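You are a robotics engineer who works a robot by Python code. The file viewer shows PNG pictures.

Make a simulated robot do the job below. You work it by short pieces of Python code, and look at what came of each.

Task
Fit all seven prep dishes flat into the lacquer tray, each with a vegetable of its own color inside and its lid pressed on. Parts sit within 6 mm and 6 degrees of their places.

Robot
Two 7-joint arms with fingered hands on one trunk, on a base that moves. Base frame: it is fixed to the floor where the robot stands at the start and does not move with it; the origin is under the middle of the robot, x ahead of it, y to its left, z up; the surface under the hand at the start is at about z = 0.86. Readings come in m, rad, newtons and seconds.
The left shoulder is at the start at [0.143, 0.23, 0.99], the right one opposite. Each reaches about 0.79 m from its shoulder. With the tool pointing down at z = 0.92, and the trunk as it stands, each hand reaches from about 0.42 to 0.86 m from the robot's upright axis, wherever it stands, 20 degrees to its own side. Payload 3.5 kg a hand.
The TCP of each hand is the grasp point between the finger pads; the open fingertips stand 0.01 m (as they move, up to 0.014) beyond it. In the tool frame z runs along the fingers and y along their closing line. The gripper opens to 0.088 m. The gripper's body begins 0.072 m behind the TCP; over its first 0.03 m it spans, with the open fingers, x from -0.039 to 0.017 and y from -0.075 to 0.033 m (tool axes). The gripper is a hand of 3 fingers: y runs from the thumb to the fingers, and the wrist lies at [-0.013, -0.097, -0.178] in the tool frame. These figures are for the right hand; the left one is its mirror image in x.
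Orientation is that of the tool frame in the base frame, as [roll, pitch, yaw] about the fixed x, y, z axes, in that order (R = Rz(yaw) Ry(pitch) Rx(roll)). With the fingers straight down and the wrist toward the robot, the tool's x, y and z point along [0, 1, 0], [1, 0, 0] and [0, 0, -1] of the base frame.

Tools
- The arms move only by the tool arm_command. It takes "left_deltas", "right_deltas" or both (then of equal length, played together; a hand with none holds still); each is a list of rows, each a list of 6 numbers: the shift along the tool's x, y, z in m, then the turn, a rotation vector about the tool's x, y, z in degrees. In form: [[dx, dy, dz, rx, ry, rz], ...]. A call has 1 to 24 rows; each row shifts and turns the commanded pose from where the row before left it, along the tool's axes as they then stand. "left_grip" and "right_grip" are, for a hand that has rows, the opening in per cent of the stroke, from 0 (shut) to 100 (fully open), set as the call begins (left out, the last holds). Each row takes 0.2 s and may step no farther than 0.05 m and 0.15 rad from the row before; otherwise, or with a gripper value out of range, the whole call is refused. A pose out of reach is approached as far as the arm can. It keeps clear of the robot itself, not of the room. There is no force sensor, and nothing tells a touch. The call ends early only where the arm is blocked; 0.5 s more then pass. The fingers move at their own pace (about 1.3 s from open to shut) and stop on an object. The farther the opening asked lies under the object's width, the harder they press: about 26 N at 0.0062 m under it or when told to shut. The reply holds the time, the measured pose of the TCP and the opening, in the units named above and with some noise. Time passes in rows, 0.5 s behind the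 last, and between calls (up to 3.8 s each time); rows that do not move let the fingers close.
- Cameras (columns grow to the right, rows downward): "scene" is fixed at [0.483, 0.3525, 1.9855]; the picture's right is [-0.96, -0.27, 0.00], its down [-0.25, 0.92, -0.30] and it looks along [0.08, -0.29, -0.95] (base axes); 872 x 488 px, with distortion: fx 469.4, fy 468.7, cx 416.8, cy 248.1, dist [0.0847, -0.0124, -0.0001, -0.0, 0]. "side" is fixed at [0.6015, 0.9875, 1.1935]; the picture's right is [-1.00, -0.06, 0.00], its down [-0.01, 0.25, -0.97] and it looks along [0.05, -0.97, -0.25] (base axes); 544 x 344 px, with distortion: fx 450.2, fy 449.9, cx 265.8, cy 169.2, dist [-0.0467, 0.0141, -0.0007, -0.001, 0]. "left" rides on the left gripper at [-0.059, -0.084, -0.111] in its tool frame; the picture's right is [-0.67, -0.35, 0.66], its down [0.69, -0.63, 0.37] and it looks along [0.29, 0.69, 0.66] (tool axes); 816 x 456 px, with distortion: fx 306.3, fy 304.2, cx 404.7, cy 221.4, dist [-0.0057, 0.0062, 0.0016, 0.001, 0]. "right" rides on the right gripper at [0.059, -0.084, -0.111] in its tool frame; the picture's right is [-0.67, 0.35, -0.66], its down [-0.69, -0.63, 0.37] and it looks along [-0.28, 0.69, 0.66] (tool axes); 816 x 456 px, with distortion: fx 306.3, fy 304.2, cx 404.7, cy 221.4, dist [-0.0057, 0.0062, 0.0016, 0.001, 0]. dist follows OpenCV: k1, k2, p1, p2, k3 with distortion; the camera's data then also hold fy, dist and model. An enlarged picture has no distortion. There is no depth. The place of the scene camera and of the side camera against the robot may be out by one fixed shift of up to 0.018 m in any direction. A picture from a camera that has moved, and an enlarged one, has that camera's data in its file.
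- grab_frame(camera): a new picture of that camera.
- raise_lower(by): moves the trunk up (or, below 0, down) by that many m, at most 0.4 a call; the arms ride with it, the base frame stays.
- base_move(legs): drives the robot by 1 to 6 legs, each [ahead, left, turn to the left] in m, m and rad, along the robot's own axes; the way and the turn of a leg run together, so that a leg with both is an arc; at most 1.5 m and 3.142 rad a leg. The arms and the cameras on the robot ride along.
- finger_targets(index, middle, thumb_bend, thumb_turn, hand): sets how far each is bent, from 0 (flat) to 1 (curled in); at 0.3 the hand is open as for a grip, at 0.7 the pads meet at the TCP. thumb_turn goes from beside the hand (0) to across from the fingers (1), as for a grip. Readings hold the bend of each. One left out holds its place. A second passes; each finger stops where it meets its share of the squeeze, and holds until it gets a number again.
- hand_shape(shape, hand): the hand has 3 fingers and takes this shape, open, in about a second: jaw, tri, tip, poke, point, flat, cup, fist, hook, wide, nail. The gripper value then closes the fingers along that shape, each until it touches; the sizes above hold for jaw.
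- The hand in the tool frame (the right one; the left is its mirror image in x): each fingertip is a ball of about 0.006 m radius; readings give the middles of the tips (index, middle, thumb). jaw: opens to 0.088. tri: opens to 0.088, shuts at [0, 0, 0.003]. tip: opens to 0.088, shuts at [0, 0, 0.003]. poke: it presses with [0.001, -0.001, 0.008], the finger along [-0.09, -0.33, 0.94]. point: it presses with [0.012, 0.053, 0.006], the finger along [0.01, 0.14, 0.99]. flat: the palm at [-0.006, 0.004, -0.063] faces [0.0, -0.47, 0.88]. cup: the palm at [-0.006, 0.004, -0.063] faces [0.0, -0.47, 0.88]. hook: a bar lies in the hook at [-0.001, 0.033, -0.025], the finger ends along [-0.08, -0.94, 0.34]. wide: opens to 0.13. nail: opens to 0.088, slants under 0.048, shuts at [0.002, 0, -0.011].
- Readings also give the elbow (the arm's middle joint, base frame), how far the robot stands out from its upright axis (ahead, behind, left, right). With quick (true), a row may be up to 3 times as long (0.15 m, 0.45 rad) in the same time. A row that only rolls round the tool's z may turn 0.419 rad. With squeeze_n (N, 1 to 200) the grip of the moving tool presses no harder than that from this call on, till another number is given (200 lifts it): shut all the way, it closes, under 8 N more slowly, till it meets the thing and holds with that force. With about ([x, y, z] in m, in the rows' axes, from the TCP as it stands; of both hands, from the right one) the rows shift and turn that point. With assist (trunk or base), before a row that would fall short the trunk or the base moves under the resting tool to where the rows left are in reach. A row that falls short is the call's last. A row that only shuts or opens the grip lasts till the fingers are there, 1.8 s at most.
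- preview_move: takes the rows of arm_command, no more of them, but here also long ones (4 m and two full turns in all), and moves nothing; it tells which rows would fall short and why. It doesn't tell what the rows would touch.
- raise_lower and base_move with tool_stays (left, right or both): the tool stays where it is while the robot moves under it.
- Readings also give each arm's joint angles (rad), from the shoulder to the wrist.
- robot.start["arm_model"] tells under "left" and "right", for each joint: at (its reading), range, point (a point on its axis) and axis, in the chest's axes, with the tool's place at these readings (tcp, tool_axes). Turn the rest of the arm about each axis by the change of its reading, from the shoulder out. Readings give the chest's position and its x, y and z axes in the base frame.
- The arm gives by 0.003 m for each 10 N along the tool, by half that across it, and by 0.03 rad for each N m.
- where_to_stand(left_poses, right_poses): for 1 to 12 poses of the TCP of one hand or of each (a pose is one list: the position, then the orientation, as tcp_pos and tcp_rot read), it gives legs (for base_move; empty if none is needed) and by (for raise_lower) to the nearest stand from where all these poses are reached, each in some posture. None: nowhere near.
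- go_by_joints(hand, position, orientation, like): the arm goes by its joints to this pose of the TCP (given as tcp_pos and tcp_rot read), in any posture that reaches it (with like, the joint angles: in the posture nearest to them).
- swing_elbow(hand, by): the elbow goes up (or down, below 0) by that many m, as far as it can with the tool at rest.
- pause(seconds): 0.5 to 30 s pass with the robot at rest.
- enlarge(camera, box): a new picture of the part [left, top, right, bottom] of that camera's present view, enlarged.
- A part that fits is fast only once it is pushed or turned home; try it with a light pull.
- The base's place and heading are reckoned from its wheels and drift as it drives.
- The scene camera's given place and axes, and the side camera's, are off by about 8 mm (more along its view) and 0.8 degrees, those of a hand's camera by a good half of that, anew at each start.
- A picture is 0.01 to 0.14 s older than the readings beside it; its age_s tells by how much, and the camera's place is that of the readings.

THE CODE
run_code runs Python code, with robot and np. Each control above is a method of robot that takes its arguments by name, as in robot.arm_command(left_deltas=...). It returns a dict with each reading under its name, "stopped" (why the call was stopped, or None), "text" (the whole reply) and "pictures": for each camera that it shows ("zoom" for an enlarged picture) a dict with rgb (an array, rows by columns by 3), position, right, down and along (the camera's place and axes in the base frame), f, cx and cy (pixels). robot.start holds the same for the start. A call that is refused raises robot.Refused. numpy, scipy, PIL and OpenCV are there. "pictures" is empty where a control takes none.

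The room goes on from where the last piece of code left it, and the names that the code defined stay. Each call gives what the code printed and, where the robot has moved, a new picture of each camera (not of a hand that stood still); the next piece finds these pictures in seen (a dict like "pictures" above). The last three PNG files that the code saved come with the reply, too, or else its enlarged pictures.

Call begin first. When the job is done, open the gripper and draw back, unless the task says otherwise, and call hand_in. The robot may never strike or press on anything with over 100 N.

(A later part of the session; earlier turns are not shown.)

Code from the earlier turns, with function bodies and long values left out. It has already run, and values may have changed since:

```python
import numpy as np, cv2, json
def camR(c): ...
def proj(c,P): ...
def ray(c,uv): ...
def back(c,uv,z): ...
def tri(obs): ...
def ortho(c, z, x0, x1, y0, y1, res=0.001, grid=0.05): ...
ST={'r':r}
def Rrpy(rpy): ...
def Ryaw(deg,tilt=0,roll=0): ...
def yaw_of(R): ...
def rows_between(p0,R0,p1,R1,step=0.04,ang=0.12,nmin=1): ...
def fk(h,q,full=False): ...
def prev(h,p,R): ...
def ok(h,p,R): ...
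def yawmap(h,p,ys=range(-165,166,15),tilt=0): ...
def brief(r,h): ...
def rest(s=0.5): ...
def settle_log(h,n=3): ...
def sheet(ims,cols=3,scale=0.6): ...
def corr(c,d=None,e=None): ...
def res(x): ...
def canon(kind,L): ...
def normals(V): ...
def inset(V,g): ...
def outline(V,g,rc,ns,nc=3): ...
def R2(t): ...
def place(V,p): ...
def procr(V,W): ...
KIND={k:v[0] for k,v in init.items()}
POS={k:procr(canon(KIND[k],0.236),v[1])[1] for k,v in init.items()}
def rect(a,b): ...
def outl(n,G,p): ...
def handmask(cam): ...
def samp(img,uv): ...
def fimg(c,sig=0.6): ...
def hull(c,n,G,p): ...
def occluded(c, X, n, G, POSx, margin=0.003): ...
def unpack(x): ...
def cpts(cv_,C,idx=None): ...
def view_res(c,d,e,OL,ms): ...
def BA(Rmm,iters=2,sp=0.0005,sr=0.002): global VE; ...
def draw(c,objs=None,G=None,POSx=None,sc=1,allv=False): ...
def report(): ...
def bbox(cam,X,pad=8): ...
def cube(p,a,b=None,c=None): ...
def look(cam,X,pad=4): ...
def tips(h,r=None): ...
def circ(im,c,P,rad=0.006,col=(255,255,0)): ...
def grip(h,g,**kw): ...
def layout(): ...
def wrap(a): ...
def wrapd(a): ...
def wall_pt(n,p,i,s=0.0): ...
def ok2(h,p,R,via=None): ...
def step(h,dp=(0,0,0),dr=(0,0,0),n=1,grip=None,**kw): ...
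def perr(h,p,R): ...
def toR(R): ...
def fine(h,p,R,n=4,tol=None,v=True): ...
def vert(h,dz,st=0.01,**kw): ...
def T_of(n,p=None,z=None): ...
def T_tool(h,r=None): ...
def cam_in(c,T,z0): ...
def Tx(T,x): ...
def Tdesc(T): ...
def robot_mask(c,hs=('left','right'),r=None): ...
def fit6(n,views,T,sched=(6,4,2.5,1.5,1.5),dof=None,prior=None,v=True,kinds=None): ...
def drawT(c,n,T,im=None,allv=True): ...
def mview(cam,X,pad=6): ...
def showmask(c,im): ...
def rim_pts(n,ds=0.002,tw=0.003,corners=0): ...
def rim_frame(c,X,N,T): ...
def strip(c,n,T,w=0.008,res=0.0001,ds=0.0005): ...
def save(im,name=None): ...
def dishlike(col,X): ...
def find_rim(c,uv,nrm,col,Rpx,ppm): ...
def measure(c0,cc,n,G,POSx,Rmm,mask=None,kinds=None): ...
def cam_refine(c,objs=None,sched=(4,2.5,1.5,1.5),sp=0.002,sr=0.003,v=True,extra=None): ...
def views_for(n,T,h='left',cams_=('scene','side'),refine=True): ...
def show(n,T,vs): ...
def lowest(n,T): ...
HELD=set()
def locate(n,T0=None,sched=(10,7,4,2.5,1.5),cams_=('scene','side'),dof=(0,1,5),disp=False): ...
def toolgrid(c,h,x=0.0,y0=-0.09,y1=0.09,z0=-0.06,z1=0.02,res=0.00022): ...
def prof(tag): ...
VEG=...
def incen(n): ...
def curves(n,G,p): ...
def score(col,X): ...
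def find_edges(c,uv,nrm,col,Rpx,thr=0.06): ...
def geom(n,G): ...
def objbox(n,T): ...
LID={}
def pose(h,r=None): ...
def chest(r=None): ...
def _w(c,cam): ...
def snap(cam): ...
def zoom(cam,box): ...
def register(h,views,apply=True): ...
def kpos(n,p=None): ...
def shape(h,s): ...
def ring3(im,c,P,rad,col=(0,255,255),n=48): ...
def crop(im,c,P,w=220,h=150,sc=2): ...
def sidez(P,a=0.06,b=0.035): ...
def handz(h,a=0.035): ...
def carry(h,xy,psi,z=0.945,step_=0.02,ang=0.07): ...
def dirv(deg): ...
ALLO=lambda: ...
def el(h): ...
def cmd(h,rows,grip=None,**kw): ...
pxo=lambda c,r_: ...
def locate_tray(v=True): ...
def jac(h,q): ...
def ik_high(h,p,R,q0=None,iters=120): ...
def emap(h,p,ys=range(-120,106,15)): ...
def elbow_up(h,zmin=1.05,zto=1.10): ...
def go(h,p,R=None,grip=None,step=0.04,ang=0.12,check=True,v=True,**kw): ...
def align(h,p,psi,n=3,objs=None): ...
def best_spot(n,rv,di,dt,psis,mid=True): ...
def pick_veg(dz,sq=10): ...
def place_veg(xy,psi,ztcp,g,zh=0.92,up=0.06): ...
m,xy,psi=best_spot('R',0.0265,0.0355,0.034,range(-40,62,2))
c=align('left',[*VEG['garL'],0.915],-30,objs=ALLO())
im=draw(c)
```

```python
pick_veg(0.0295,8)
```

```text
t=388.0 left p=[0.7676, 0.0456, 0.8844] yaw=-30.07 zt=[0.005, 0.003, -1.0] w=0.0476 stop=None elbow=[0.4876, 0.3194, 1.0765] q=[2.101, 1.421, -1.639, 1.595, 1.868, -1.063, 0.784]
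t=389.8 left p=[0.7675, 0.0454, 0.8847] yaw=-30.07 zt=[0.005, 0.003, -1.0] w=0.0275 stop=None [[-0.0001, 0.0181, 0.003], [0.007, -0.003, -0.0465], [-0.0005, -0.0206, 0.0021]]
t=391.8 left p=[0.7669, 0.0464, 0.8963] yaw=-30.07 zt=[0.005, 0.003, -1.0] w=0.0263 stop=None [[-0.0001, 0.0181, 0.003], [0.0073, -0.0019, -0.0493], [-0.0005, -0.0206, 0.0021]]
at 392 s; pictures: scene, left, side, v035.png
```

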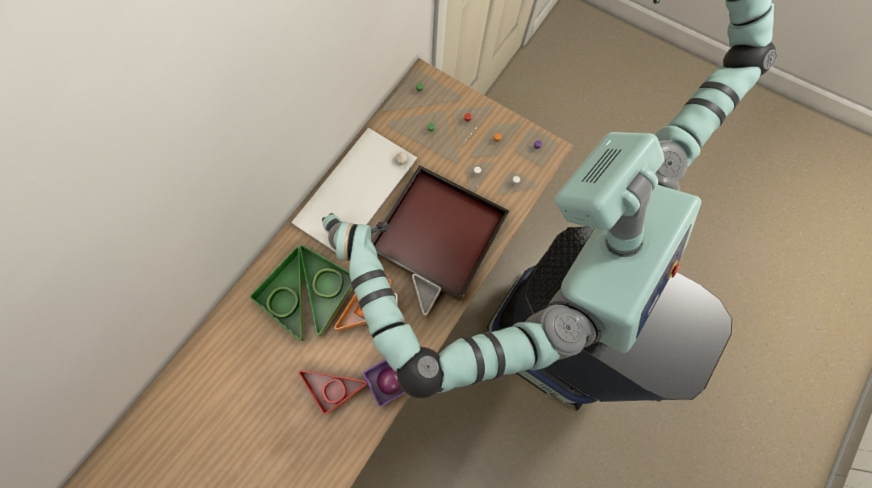

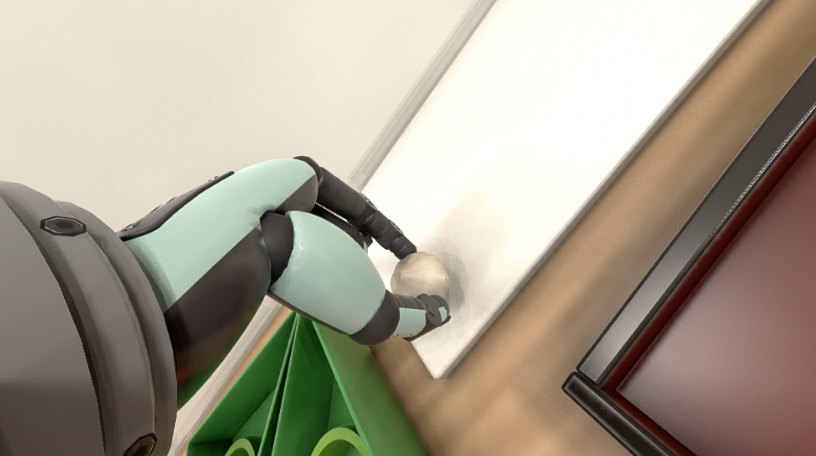

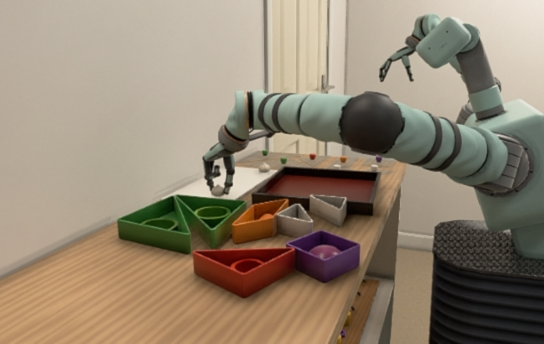

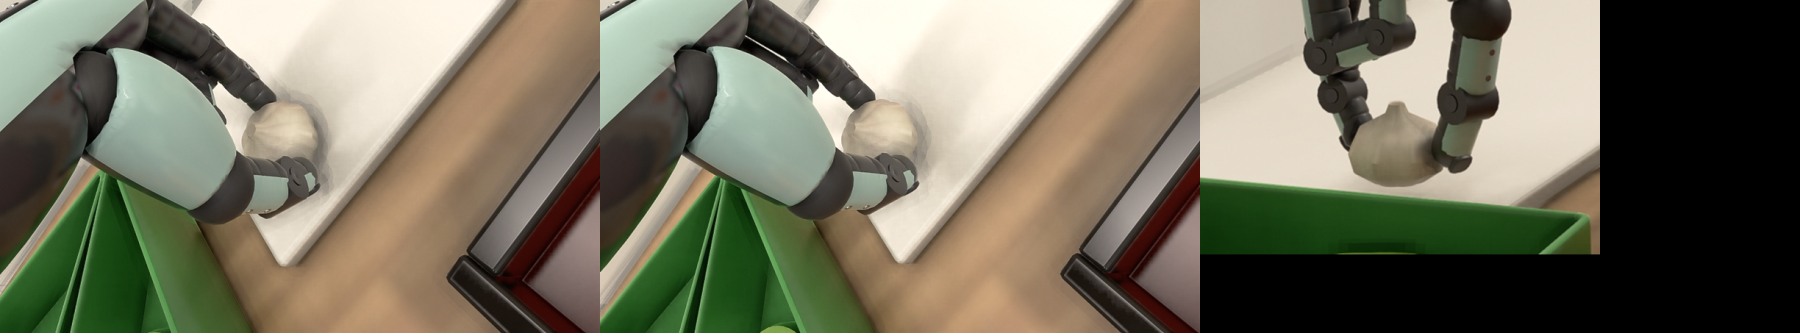

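```python
m,xy,psi=best_spot('W1',0.0165,0.025,0.024,range(-70,46,2),False); print(emap('left',[*xy,0.89],[psi]))
place_veg(xy+0.001*dirv(psi),psi,0.890,39,up=0.03)
```

```text
-54:1.12
cam left n 224 med 0.25 true-minus-read at TCP (mm) [-0.6 -0.2 -0.2] rot [-0.01  0.11  0.09] sd [0.2 0.2 0.2 1.2 1.  0.7]
aligned by [ 0.6 -0.2 -1.3]
   elbow=[0.3096, 0.4508, 1.0546] q=[2.197, 2.183, -1.62, 2.059, 2.409, -1.271, 0.035]
t=402.0 left p=[0.5984, 0.2093, 0.8882] yaw=-54.19 zt=[0.003, 0.003, -1.0] w=0.0237 stop=None [[0.0014, 0.0186, 0.0023], [0.0073, -0.0019, -0.0493], [0.0001, -0.0196, 0.0024]] elbow=[0.3054, 0.4513, 1.0514] q=[2.155, 2.194, -1.682, 2.098, 2.342, -1.152, -0.03]
[[0.0, 0.0222, 0.0041], [0.0073, -0.0019, -0.0493], [-0.0002, -0.0243, 0.0016]]
at 406 s; pictures: scene, left, side, v036.png
```

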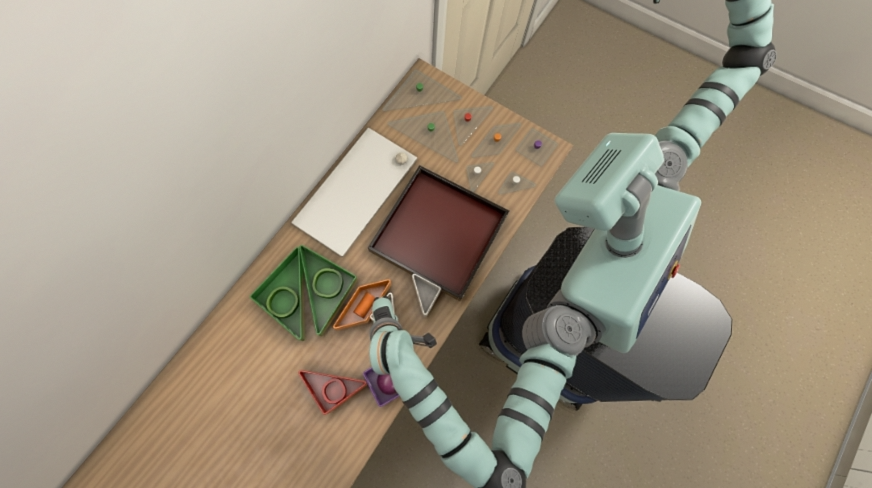

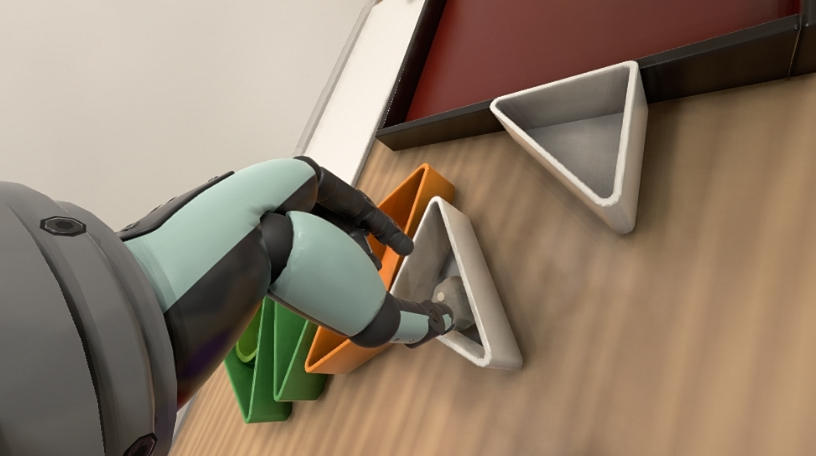

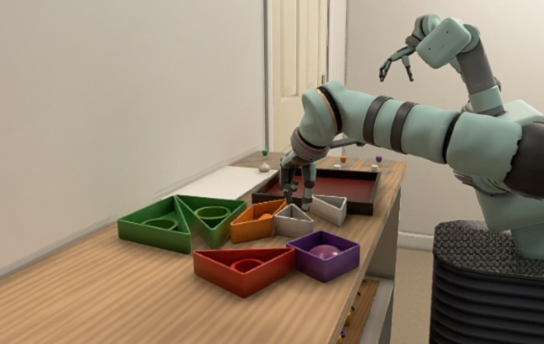

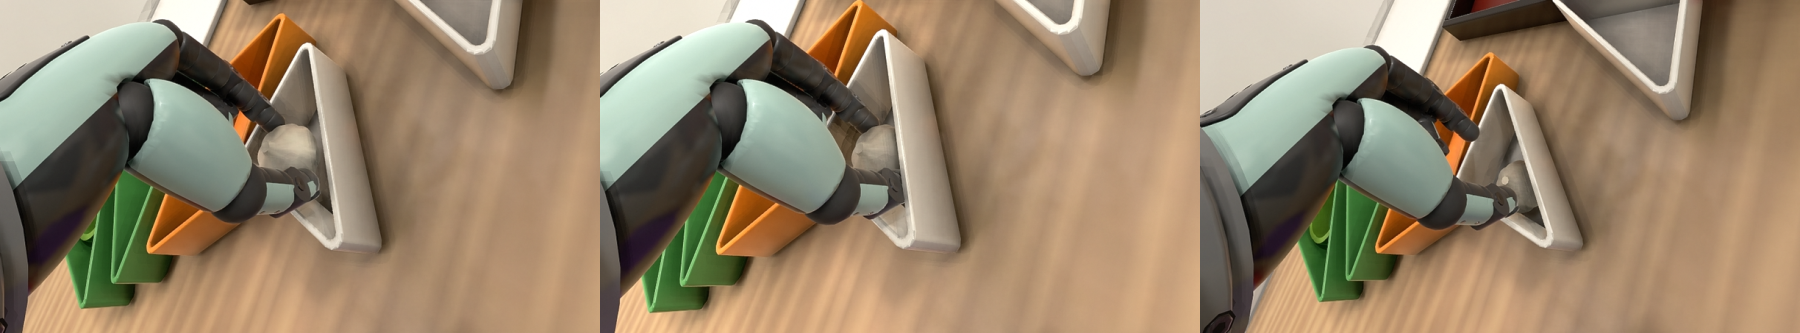

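```python
vert('left',0.035,0.01); go('left',[*VEG['garR'],0.95],-35,grip=55,v=False)
T=locate('W1',disp=False); a=look('scene',objbox('W1',T),4)['rgb']; b=look('side',objbox('W1',T),4)['rgb']
c=align('left',[*VEG['garR'],0.915],-35,objs=ALLO())
im=draw(c); ring3(im,c,[*VEG['garR'],0.8795],0.016);ring3(im,c,[*VEG['garR'],0.896],0.002); save(sheet([crop(im,c,[*VEG['garR'],0.88]),a,b],3,1)); print(ST['r']['left_fingertips'])
```

```text
fit W1 xyz=[0.6034, 0.2036, 0.8972] th=-68.33 tiltvec=[0.0, 0.0] n [52, 54] med 0.27 sd [0.09 0.14 0.  ] [0.   0.   0.19]
cam left n 61 med 0.29 true-minus-read at TCP (mm) [-0.7  2.3 -0. ] rot [0.01 0.03 0.  ] sd [0.4 0.4 0.4 1.8 1.5 1. ]
aligned by [ 1.6 -2.4 -2.1]
   elbow=[0.518, 0.1398, 1.1095] q=[2.288, 0.826, -1.639, 1.429, 1.841, -1.211, 1.237]
[[0.0009, 0.0298, 0.0031], [0.0067, -0.0033, -0.0401], [-0.0001, -0.0311, 0.0038]]
at 414 s; pictures: scene, left, side, v037.png
```

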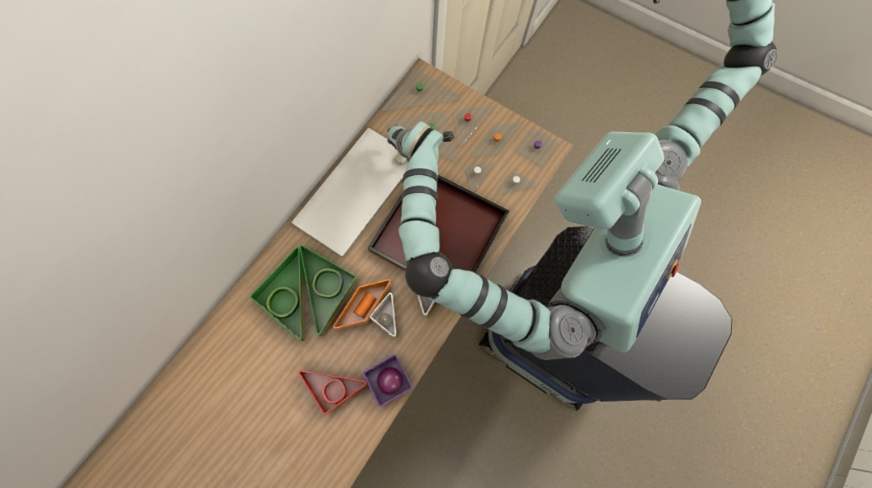

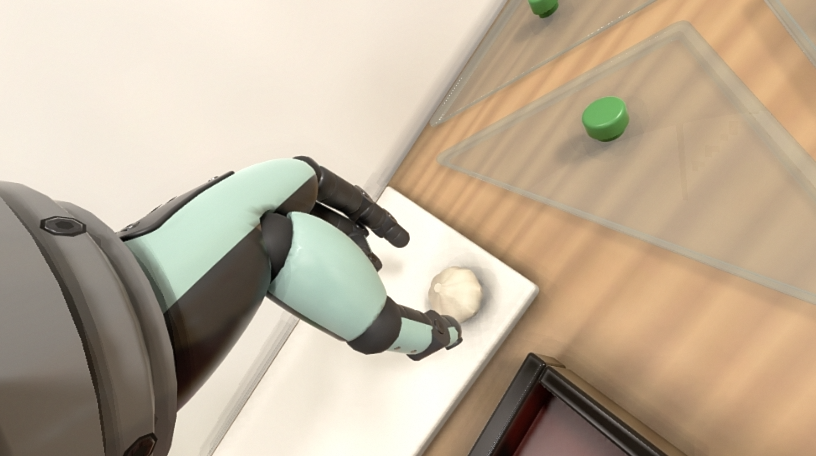

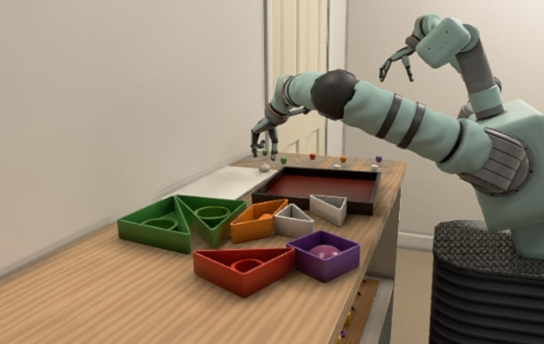

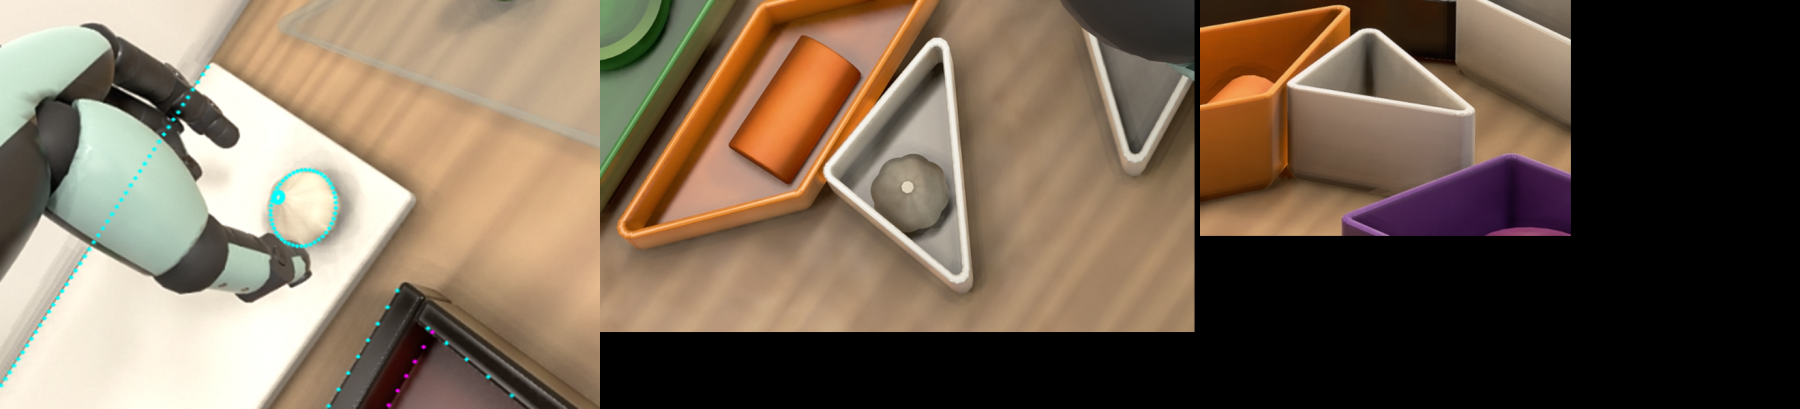

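```python
pick_veg(0.029,8)
```

```text
t=416.2 left p=[0.6849, -0.2041, 0.8852] yaw=-35.06 zt=[0.005, -0.003, -1.0] w=0.0478 stop=None elbow=[0.5236, 0.1414, 1.0954] q=[2.243, 0.822, -1.653, 1.464, 1.765, -1.166, 1.274]
t=418.0 left p=[0.6848, -0.2041, 0.8854] yaw=-35.06 zt=[0.005, -0.003, -1.0] w=0.0272 stop=None [[-0.0008, 0.0179, 0.0031], [0.0076, -0.0031, -0.0454], [0.0, -0.0201, 0.0015]]
t=420.0 left p=[0.6839, -0.2046, 0.8975] yaw=-35.06 zt=[0.005, -0.003, -1.0] w=0.027 stop=None [[-0.0003, 0.0184, 0.0025], [0.0069, -0.0021, -0.049], [0.0, -0.0201, 0.0015]]
at 420 s; pictures: scene, left, side, v038.png
```

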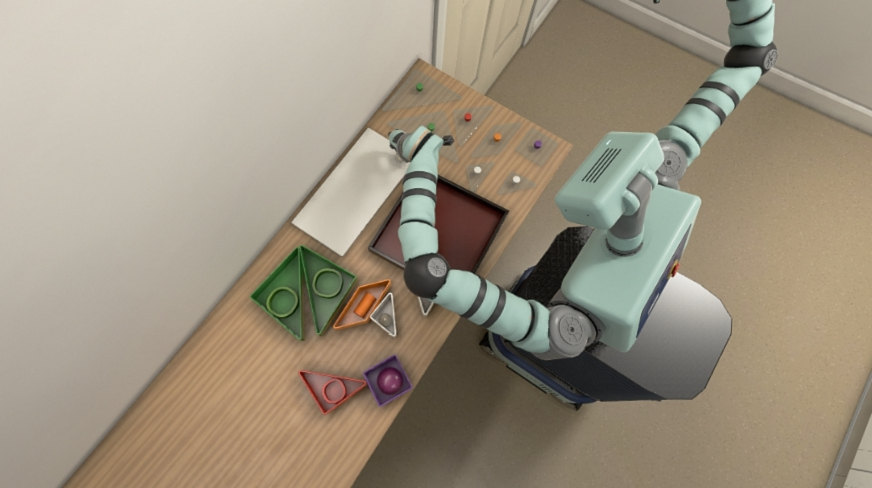

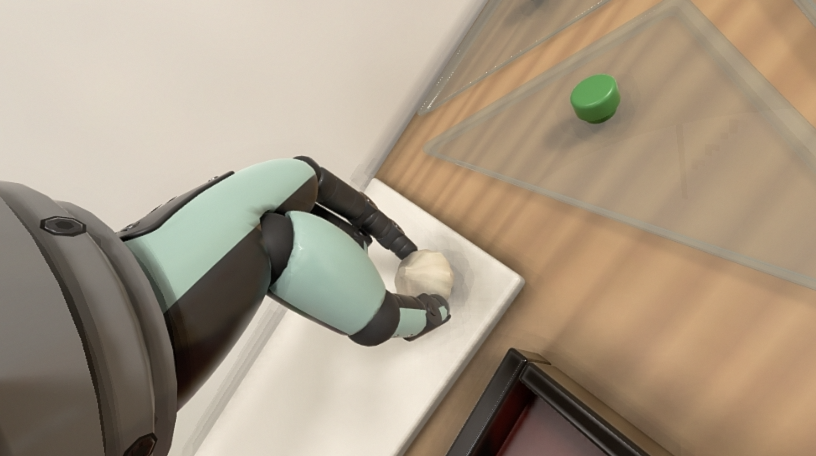

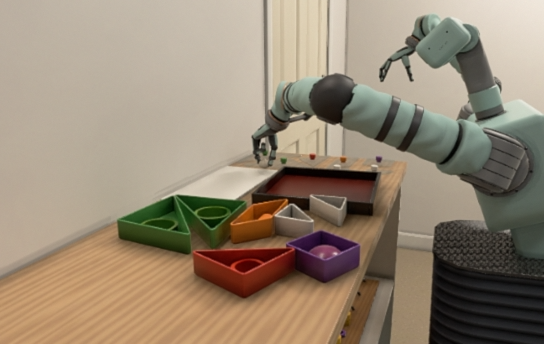

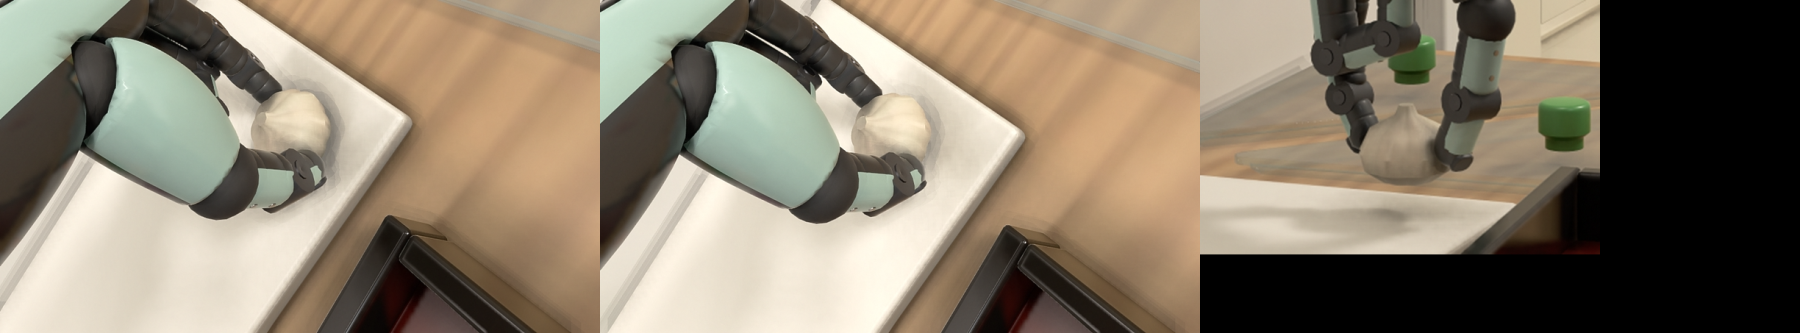

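```python
m,xy,psi=best_spot('W2',0.0165,0.025,0.024,range(-70,46,2),False); print(emap('left',[*xy,0.89],[psi]))
place_veg(xy+0.001*dirv(psi),psi,0.8915,39,up=0.03)
vert('left',0.05,0.015); go('left',[0.60,0.52,1.05],0,v=False)
for n in KIND:
    old=POS[n].copy(); T=locate(n,sched=(8,6,4,2.5,1.5,1.5)); print('   moved',np.round((POS[n]-old)[:2]*1000,1))
T,vs=locate_tray()
save(draw(look('scene',cube([0.68,0.22,0.88],0.2,0.2,0.01))))
```

```text
cam left n 192 med 0.21 true-minus-read at TCP (mm) [ 0.3  0.7 -0.1] rot [0.06 0.06 0.12] sd [0.3 0.3 0.2 1.2 1.5 0.9]
aligned by [ 0.7 -0.2 -1.7]
   elbow=[0.3314, 0.4407, 1.0579] q=[2.367, 2.103, -1.595, 2.487, 2.032, -1.342, 1.014]
t=432.2 left p=[0.5339, 0.1183, 0.8918] yaw=-35.92 zt=[-0.002, 0.0, -1.0] w=0.0241 stop=None [[0.0001, 0.0168, 0.0027], [0.0069, -0.0021, -0.049], [0.0005, -0.0188, 0.002]] elbow=[0.3393, 0.4466, 1.0296] q=[2.777, 2.142, -2.114, 2.517, 1.869, -1.361, 1.044]
[[0.001, 0.0221, 0.0032], [0.0069, -0.0021, -0.049], [-0.0004, -0.0234, 0.0017]]
  elbow 1.017 -> 1.099
fit G1 xyz=[0.8468, 0.2179, 0.8972] th=-68.63 tiltvec=[0.0, 0.0] n [104, 96] med 0.25 sd [0.07 0.11 0.  ] [0.   0.   0.06]
   moved [-0.  0.]
fit G2 xyz=[0.7632, 0.1739, 0.8972] th=120.33 tiltvec=[0.0, 0.0] n [102, 77] med 0.39 sd [0.09 0.12 0.  ] [0.   0.   0.06]
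   moved [-0.  0.]
fit R xyz=[0.6743, 0.3899, 0.8972] th=5.96 tiltvec=[0.0, 0.0] n [75, 74] med 0.69 sd [0.13 0.07 0.  ] [0.  0.  0.1]
   moved [-0.2  0.2]
fit O xyz=[0.6635, 0.1925, 0.8972] th=-105.44 tiltvec=[0.0, 0.0] n [78, 74] med 0.31 sd [0.1  0.14 0.  ] [0.   0.   0.09]
   moved [ 2.1 -0.4]
fit P xyz=[0.5578, 0.3403, 0.8972] th=-135.31 tiltvec=[0.0, 0.0] n [67, 67] med 0.67 sd [0.1 0.1 0. ] [0.   0.   0.19]
   moved [0. 0.]
fit W1 xyz=[0.6034, 0.2036, 0.8972] th=-68.31 tiltvec=[0.0, 0.0] n [56, 56] med 0.21 sd [0.08 0.13 0.  ] [0.   0.   0.18]
   moved [-0.  -0.1]
fit W2 xyz=[0.5281, 0.1279, 0.8972] th=121.08 tiltvec=[0.0, 0.0] n [56, 56] med 0.26 sd [0.1  0.12 0.  ] [0.   0.   0.19]
   moved [-0.8  0. ]
fit T xyz=[0.5383, -0.0354, 0.888] th=-13.94 tiltvec=[0.0, 0.0] n [234, 177, 70, 90, 57, 33] med 0.29 sd [0.05 0.05 0.  ] [0.   0.   0.03]
at 442 s; pictures: scene, left, side, v039.png, v040.png
```

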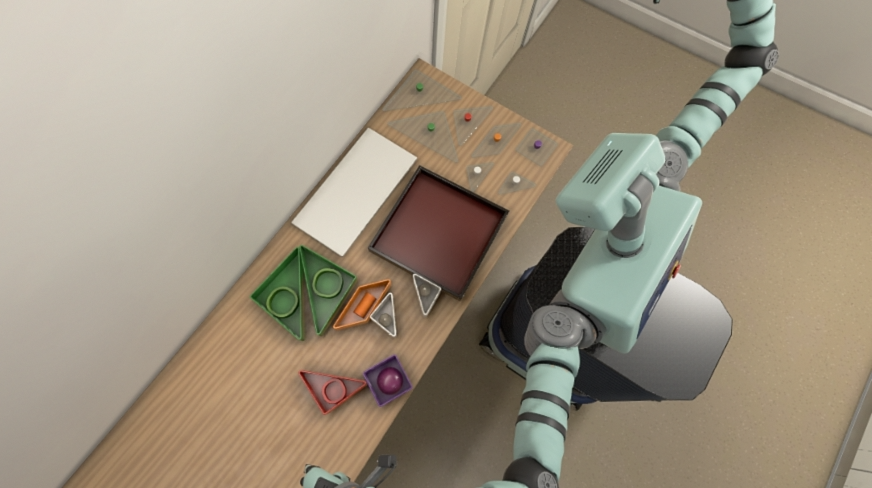

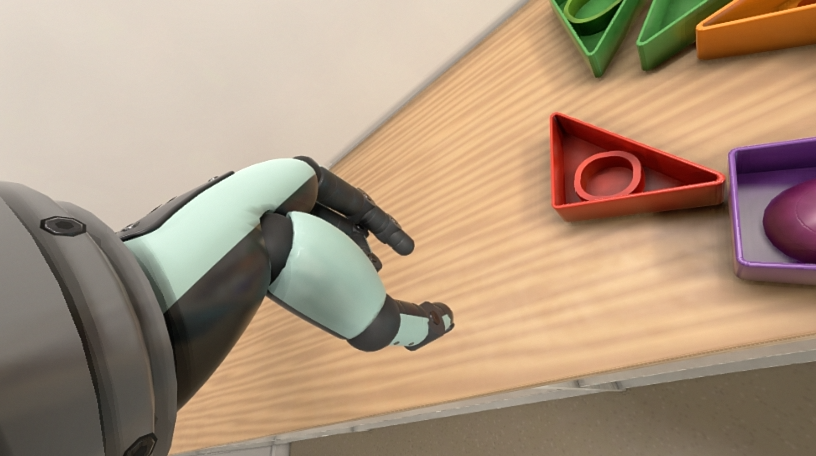

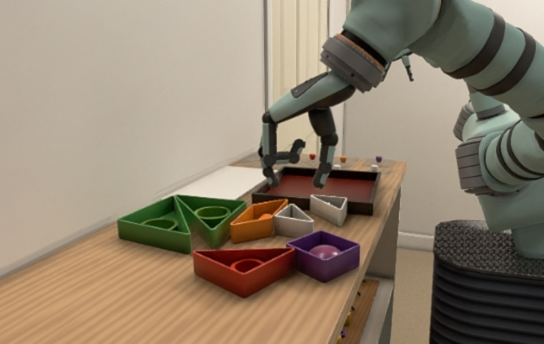

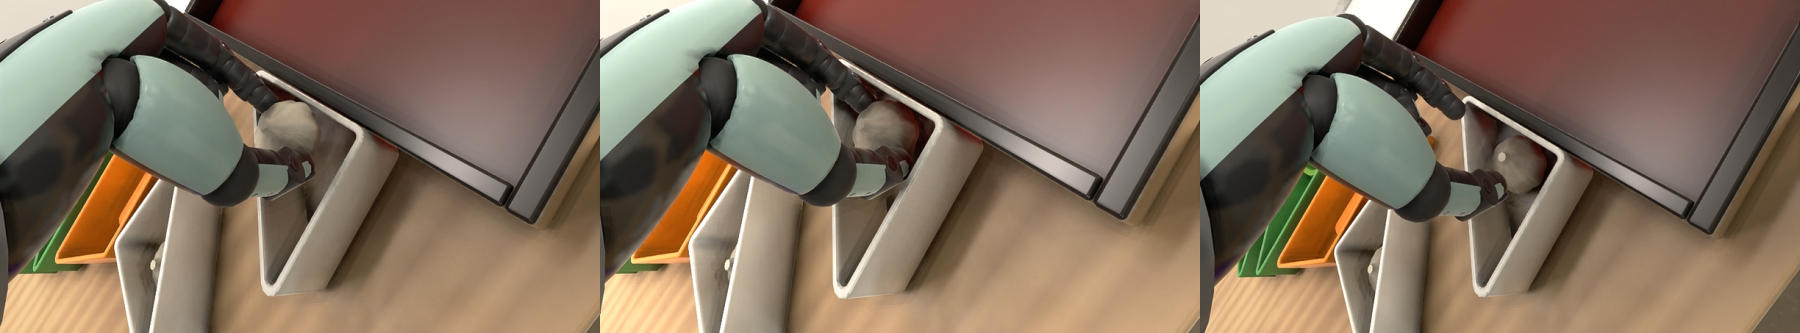

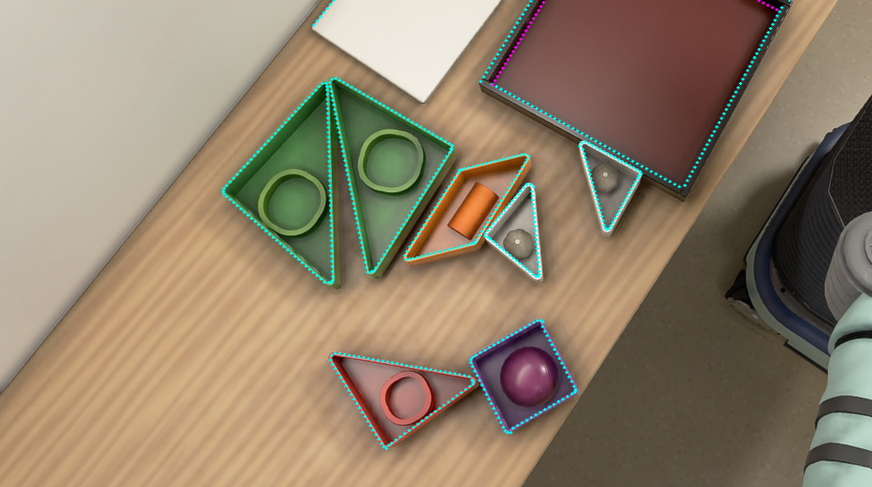

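```python
r=robot.base_move(legs=[[-0.04,0,0]]); ST['r']=r; print(r['stopped'],r['robot x, y, heading'])
shape('left','jaw')
register('left',[([0.62,0.36,0.99],-20),([0.62,0.20,0.99],-40),([0.68,0.12,0.99],0),([0.58,-0.08,0.99],-45)])
def knob(l,T=None):
    T=LID[l] if T is None else T; return T[:3,:3]@np.r_[incen(l),0]+T[:3,3]
for l in LID:
    k=knob(l); p=[k[0],k[1],0.878]; print(l,np.round(k[:2],3),'left',yawmap('left',p,range(-135,46,15)),'|',emap('left',p,range(-120,1,15)))
    print('      right',yawmap('right',p,range(-105,151,15)))
```

```text
None [-0.0043, -0.0017, -0.321]
cam left n 453 med 0.51 true-minus-read at TCP (mm) [-0.2  1.4  1.1] rot [-0.07  0.15  0.15] sd [0.3 0.3 0.2 1.  1.  0.9]
cam left n 334 med 0.25 true-minus-read at TCP (mm) [0.5 0.5 0.4] rot [-0.04 -0.03  0.03] sd [0.3 0.3 0.2 1.2 1.2 0.7]
cam left n 291 med 0.27 true-minus-read at TCP (mm) [-0.7  1.6 -0.5] rot [-0.09 -0.11  0.03] sd [0.4 0.3 0.2 0.9 1.4 0.6]
cam left n 258 med 0.19 true-minus-read at TCP (mm) [ 0.9  0.3 -1. ] rot [-0.   -0.04  0.17] sd [0.6 0.2 0.2 0.7 1.6 0.6]
yaw 0.09 shift [ 0.1  1.  -0. ] resid [[0.0, 0.5, 1.1], [0.4, -0.5, 0.4], [-0.9, 0.6, -0.5], [0.4, -0.6, -1.0]]
lG1 [ 0.695 -0.422] left [] | 
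      right [-60, -45, -30, -15, 0, 15]
lG2 [ 0.633 -0.312] left [-90, -75, -60, -45, -30, -15, 0] | -90:1.02 -75:1.07 -60:1.10 -45:1.12 -30:1.12 -15:1.11 0:1.07
      right [-90, -75, -60, -45, -30, -15, 0, 15, 30, 45, 60, 75]
lR [ 0.546 -0.367] left [-105, -90, -75, -60, -45, -30, -15] | -105:1.02 -90:1.07 -75:1.11 -60:1.12 -45:1.12 -30:1.12 -15:1.11 0:1.06
      right [-105, -90, -75, -60, -45, -30, -15, 0, 15, 30, 45, 60, 75, 90, 105]
lO [ 0.457 -0.328] left [-135, -120, -105, -90, -75, -60, -45, -30, -15, 0] | -120:1.08 -105:1.12 -90:1.12 -75:1.12 -60:1.13 -45:1.12 -30:1.13 -15:1.12 0:1.12
      right [-105, -90, -75, -60, -45, -30, -15, 0, 15, 30, 45, 60, 75, 90]
lP [ 0.351 -0.335] left [-135, -120, -105, -90, -75, -60, -45, -30] | -120:1.12 -105:1.12 -90:1.12 -75:1.12 -60:1.13 -45:1.13 -30:1.13 -15:1.12 0:1.13
      right [-75, -60, -45, -30, -15, 15, 30, 45, 60, 75, 90]
lW1 [ 0.485 -0.221] left [-135, -120, -105, -90, -75, -60, -45, -30, -15, 0, 15, 30, 45] | -120:1.11 -105:1.12 -90:1.12 -75:1.12 -60:1.12 -45:1.12 -30:1.12 -15:1.12 0:1.13
      right [-90, -75, -60, -45, -30, -15, 0, 15, 30, 45, 60, 75, 90, 105]
lW2 [ 0.383 -0.221] left [-135, -120, -105, -90, -75, -60, -45, -30, -15, 0, 15] | -120:1.12 -105:1.12 -90:1.13 -75:1.13 -60:1.12 -45:1.13 -30:1.13 -15:1.15 0:1.16
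      right [-75, -60, -45, 0, 15, 30, 45, 60, 75, 90, 105]
at 455 s; pictures: scene, right, left, side
```

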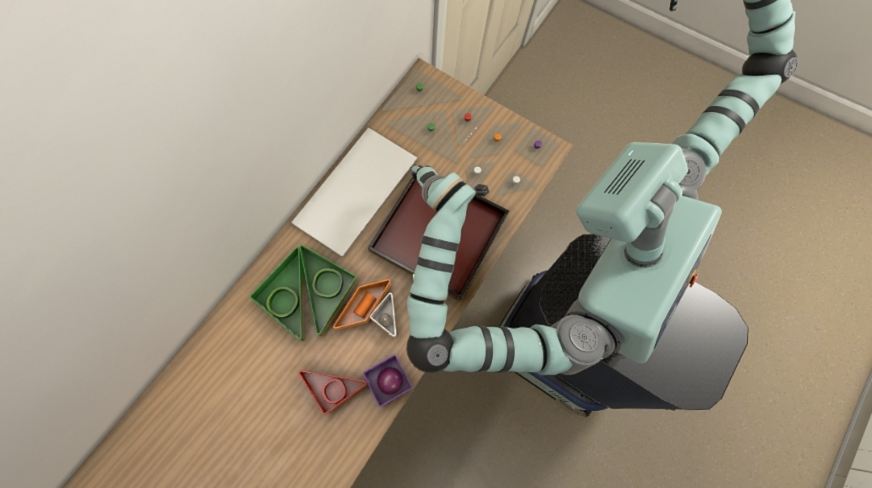

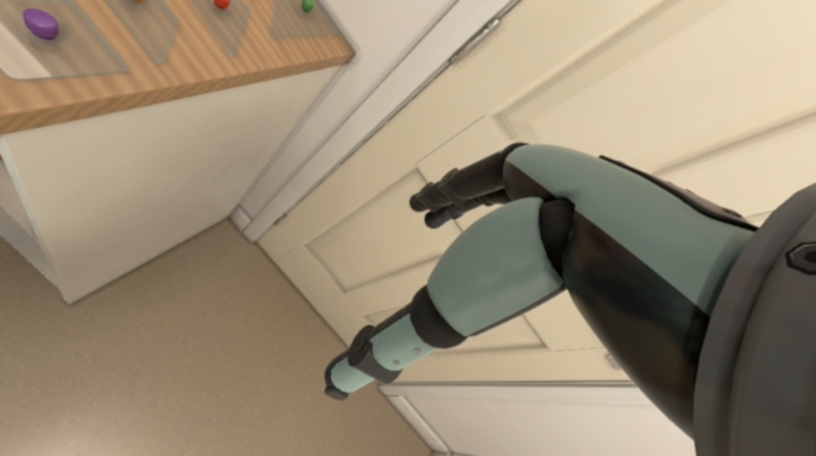

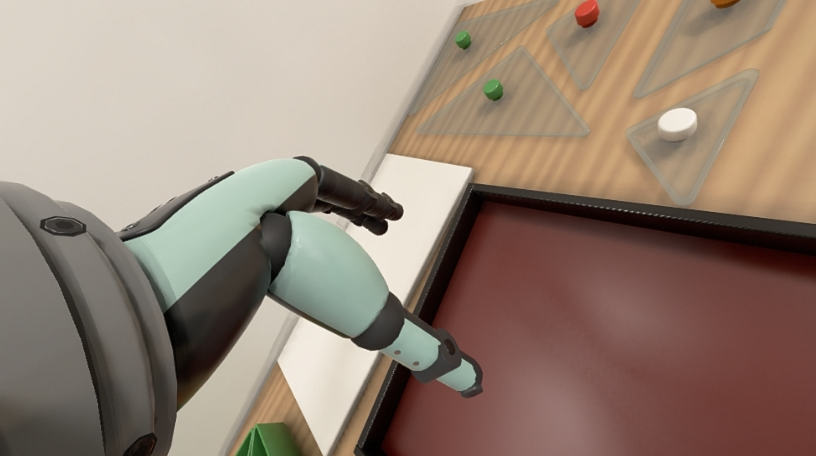

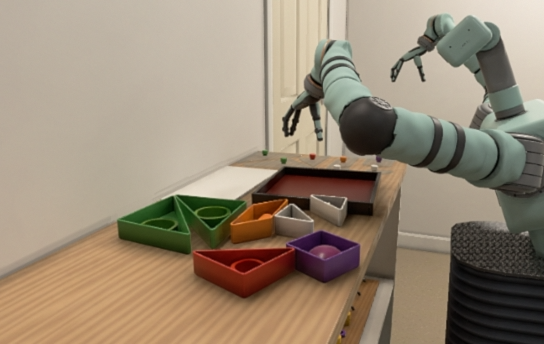

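```python
KOFF={'left':np.array([0.0015,0.0005]),'right':np.array([-0.0015,0.0005])}
def tcp_for_knob(h,k,psi): return np.array(k[:2])-KOFF[h][0]*dirv(psi+90)-KOFF[h][1]*dirv(psi)
def over_knob(h,l,psi,g=42,zc=0.96):
    k=knob(l); xy=tcp_for_knob(h,k,psi); zg=k[2]+0.0133
    p,R=pose(h)
    if p[2]<zc-0.003: vert(h,zc-p[2],0.015)
    go(h,[*xy,max(zc,zg+0.045)],psi,grip=g,v=False)
    c=align(h,[*xy,zg+0.022],psi,objs=ALLO()); return c
c=over_knob('left','lO',-50)
print(ST['r']['left_fingertips']); T=fit6('lO',[c],LID['lO'],sched=(3,2,1.5),dof=[0,1,5]); print(Tdesc(LID['lO']))
save(cv2.resize(drawT(c,'lO',LID['lO'],allv=False),None,fx=1.6,fy=1.6,interpolation=cv2.INTER_CUBIC))
```

```text
cam left n 37 med 0.18 true-minus-read at TCP (mm) [-0.2  0.6 -0.6] rot [ 0.01  0.   -0.03] sd [0.4 0.3 0.4 1.8 1.9 1.8]
aligned by [-1.8 -0.7 -1.7]
   elbow=[0.4648, 0.0346, 1.0533] q=[2.142, 0.386, -1.229, 1.489, 1.672, -1.593, 1.552]
[[-0.0046, 0.0238, 0.0031], [0.0085, 0.0241, 0.0027], [-0.0007, -0.025, 0.0023]]
fit lO xyz=[0.4572, -0.3284, 0.8653] th=-110.67 tiltvec=[0.0, 0.0] n [92] med 0.27 sd [0.16 0.15 0.  ] [0.   0.   0.17]
xyz=[0.4568, -0.3284, 0.8653] th=-110.74 tiltvec=[0.0, 0.0]
at 461 s; pictures: scene, left, side, v041.png
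```

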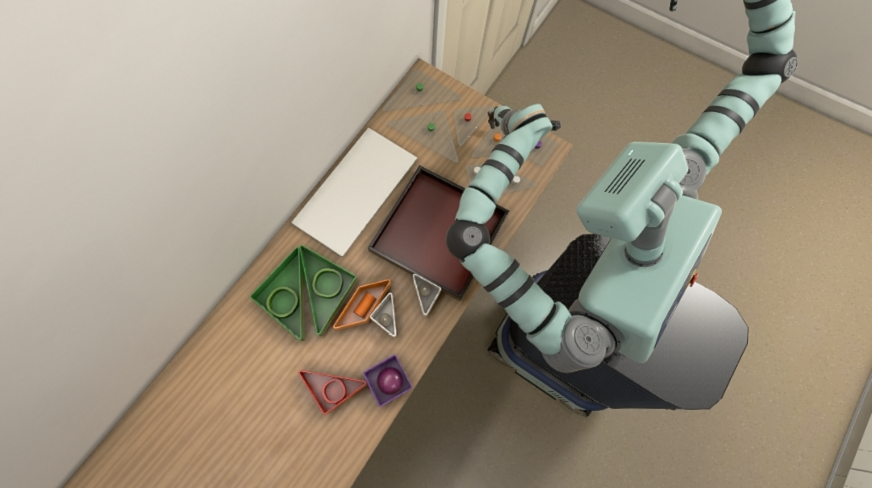

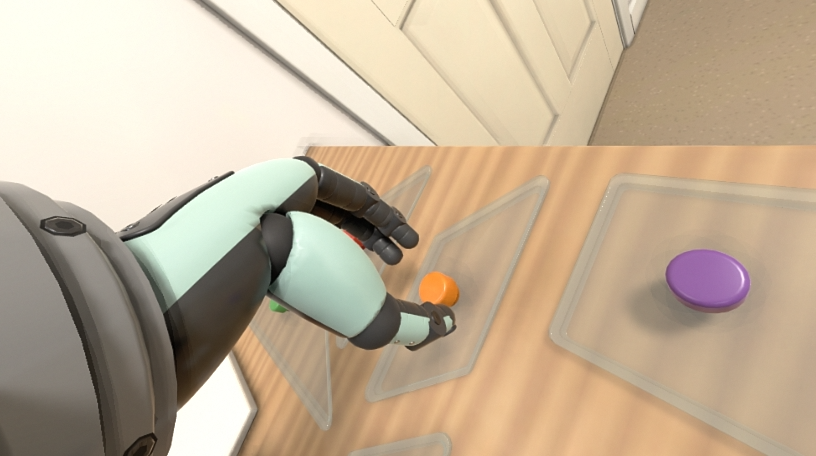

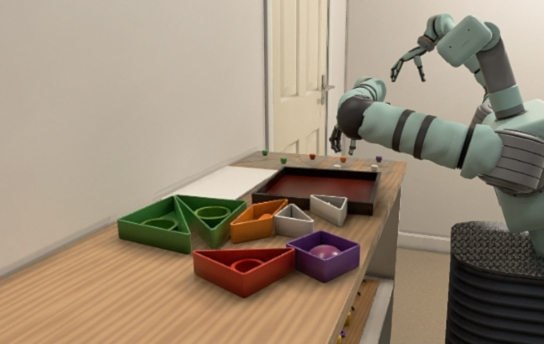

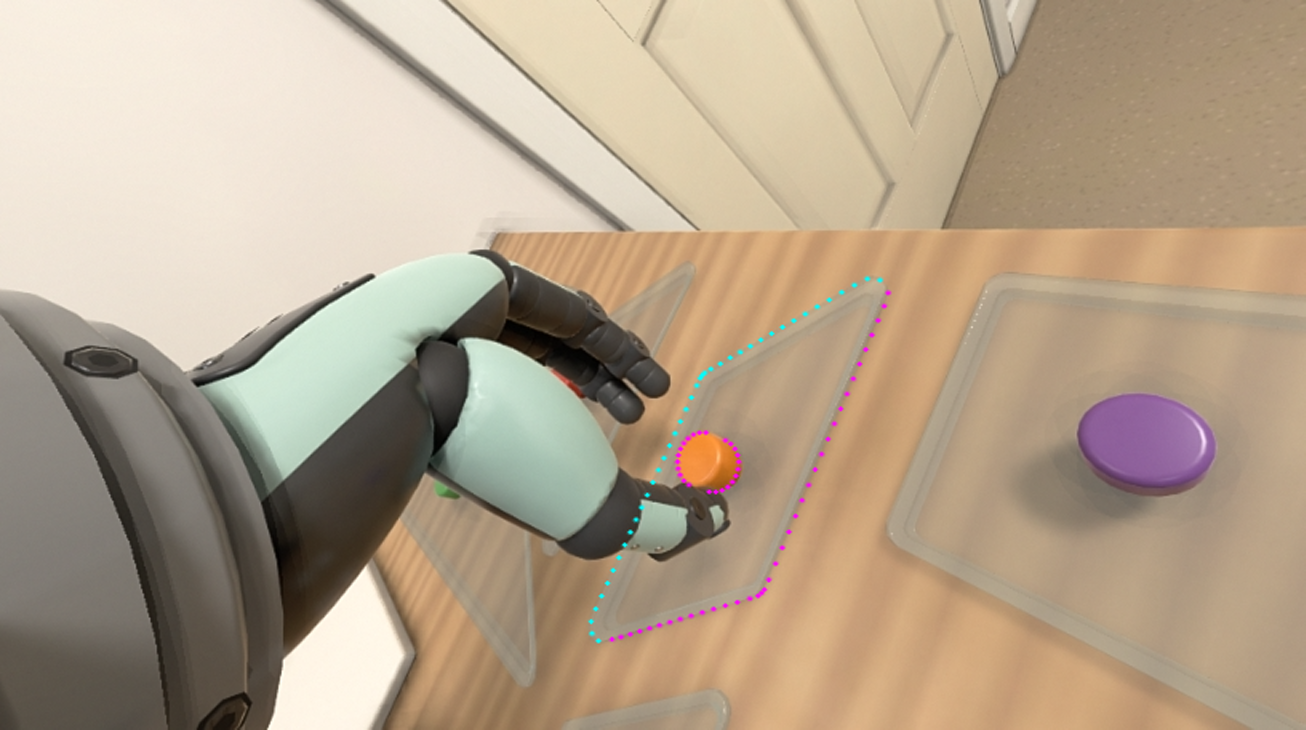

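```python
def tdesc_tool(l,TI):
    k=TI[:3,:3]@np.r_[incen(l),0]+TI[:3,3]; n=-TI[:3,2]
    return f"knob base in tool {np.round(k*1000,1).tolist()} normal tilt(deg) {np.round(np.degrees(n[:2]),2).tolist()} yaw {np.degrees(np.arctan2(TI[0,0],TI[1,0])):.2f}"
def inhand(h,l,T0,sched=(4,3,2,1.5),prior=None,disp=False):
    c=mview(h,None); T=fit6(l,[c],T0,sched=sched,prior=prior or [0.002]*3+[0.06]*3); TI=np.linalg.inv(T_tool(h))@T; print('   ',tdesc_tool(l,TI))
    if disp: save(crop(showmask(c,drawT(c,l,T,allv=False)),c,T[:3,3],300,220,2))
    return TI
def pick_lid(h,l,sq=25):
    vert(h,-0.022,0.005); r=rest(); print(brief(r,h),el(h))
    HELD.add('k'+l[1:]); POS.pop('k'+l[1:],None)
    TI=inhand(h,l,LID[l],prior=[0.002]*3+[0.005]*3)
    r=grip(h,0,squeeze_n=sq); r=rest(); print(brief(r,h),r[h+'_fingertips'])
    TI=inhand(h,l,T_tool(h)@TI,sched=(7,5,3,2,1.5))
    vert(h,0.012,0.004); r=rest(1.0); print(brief(r,h),r[h+'_fingertips'])
    return inhand(h,l,T_tool(h)@TI,sched=(6,4,3,2,1.5),disp=True)
TI=pick_lid('left','lO')
save(sheet([handz('left',0.02),sidez(pose('left')[0],0.05,0.025)],2,1))
```

```text
t=462.6 left p=[0.4548, -0.3307, 0.88] yaw=-49.80 zt=[-0.0, 0.002, -1.0] w=0.0362 stop=None elbow=[0.4683, 0.0351, 1.0398] q=[2.101, 0.38, -1.25, 1.51, 1.618, -1.566, 1.564]
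fit lO xyz=[0.4579, -0.3286, 0.8669] th=-110.64 tiltvec=[-0.01, -0.02] n [79] med 0.24 sd [0.33 0.2  0.37] [0.23 0.25 0.19]
    knob base in tool [3.7, 0.4, 13.1] normal tilt(deg) [-0.05, 0.12] yaw -60.84
t=464.8 left p=[0.4549, -0.3307, 0.8802] yaw=-49.80 zt=[-0.0, 0.002, -1.0] w=0.0097 stop=None [[-0.004, 0.0092, 0.0028], [0.0094, 0.0122, 0.0037], [-0.001, -0.0113, 0.0021]]
fit lO xyz=[0.4589, -0.3276, 0.8676] th=-108.29 tiltvec=[0.31, 1.2] n [61] med 0.12 sd [0.45 0.47 0.54] [0.7  0.72 0.55]
    knob base in tool [5.1, 0.1, 12.6] normal tilt(deg) [-0.78, -0.92] yaw -58.49
t=466.7 left p=[0.4564, -0.3303, 0.8924] yaw=-49.80 zt=[-0.0, 0.002, -1.0] w=0.0096 stop=None [[-0.004, 0.0092, 0.0028], [0.0094, 0.0122, 0.0037], [0.0004, -0.0112, 0.0026]]
fit lO xyz=[0.4579, -0.3276, 0.8791] th=-108.48 tiltvec=[0.11, 2.46] n [67] med 0.09 sd [0.44 0.44 0.54] [0.61 0.67 0.52]
    knob base in tool [2.9, -1.2, 13.3] normal tilt(deg) [-1.87, -1.58] yaw -58.68
at 467 s; pictures: scene, left, side, v042.png, v043.png
```

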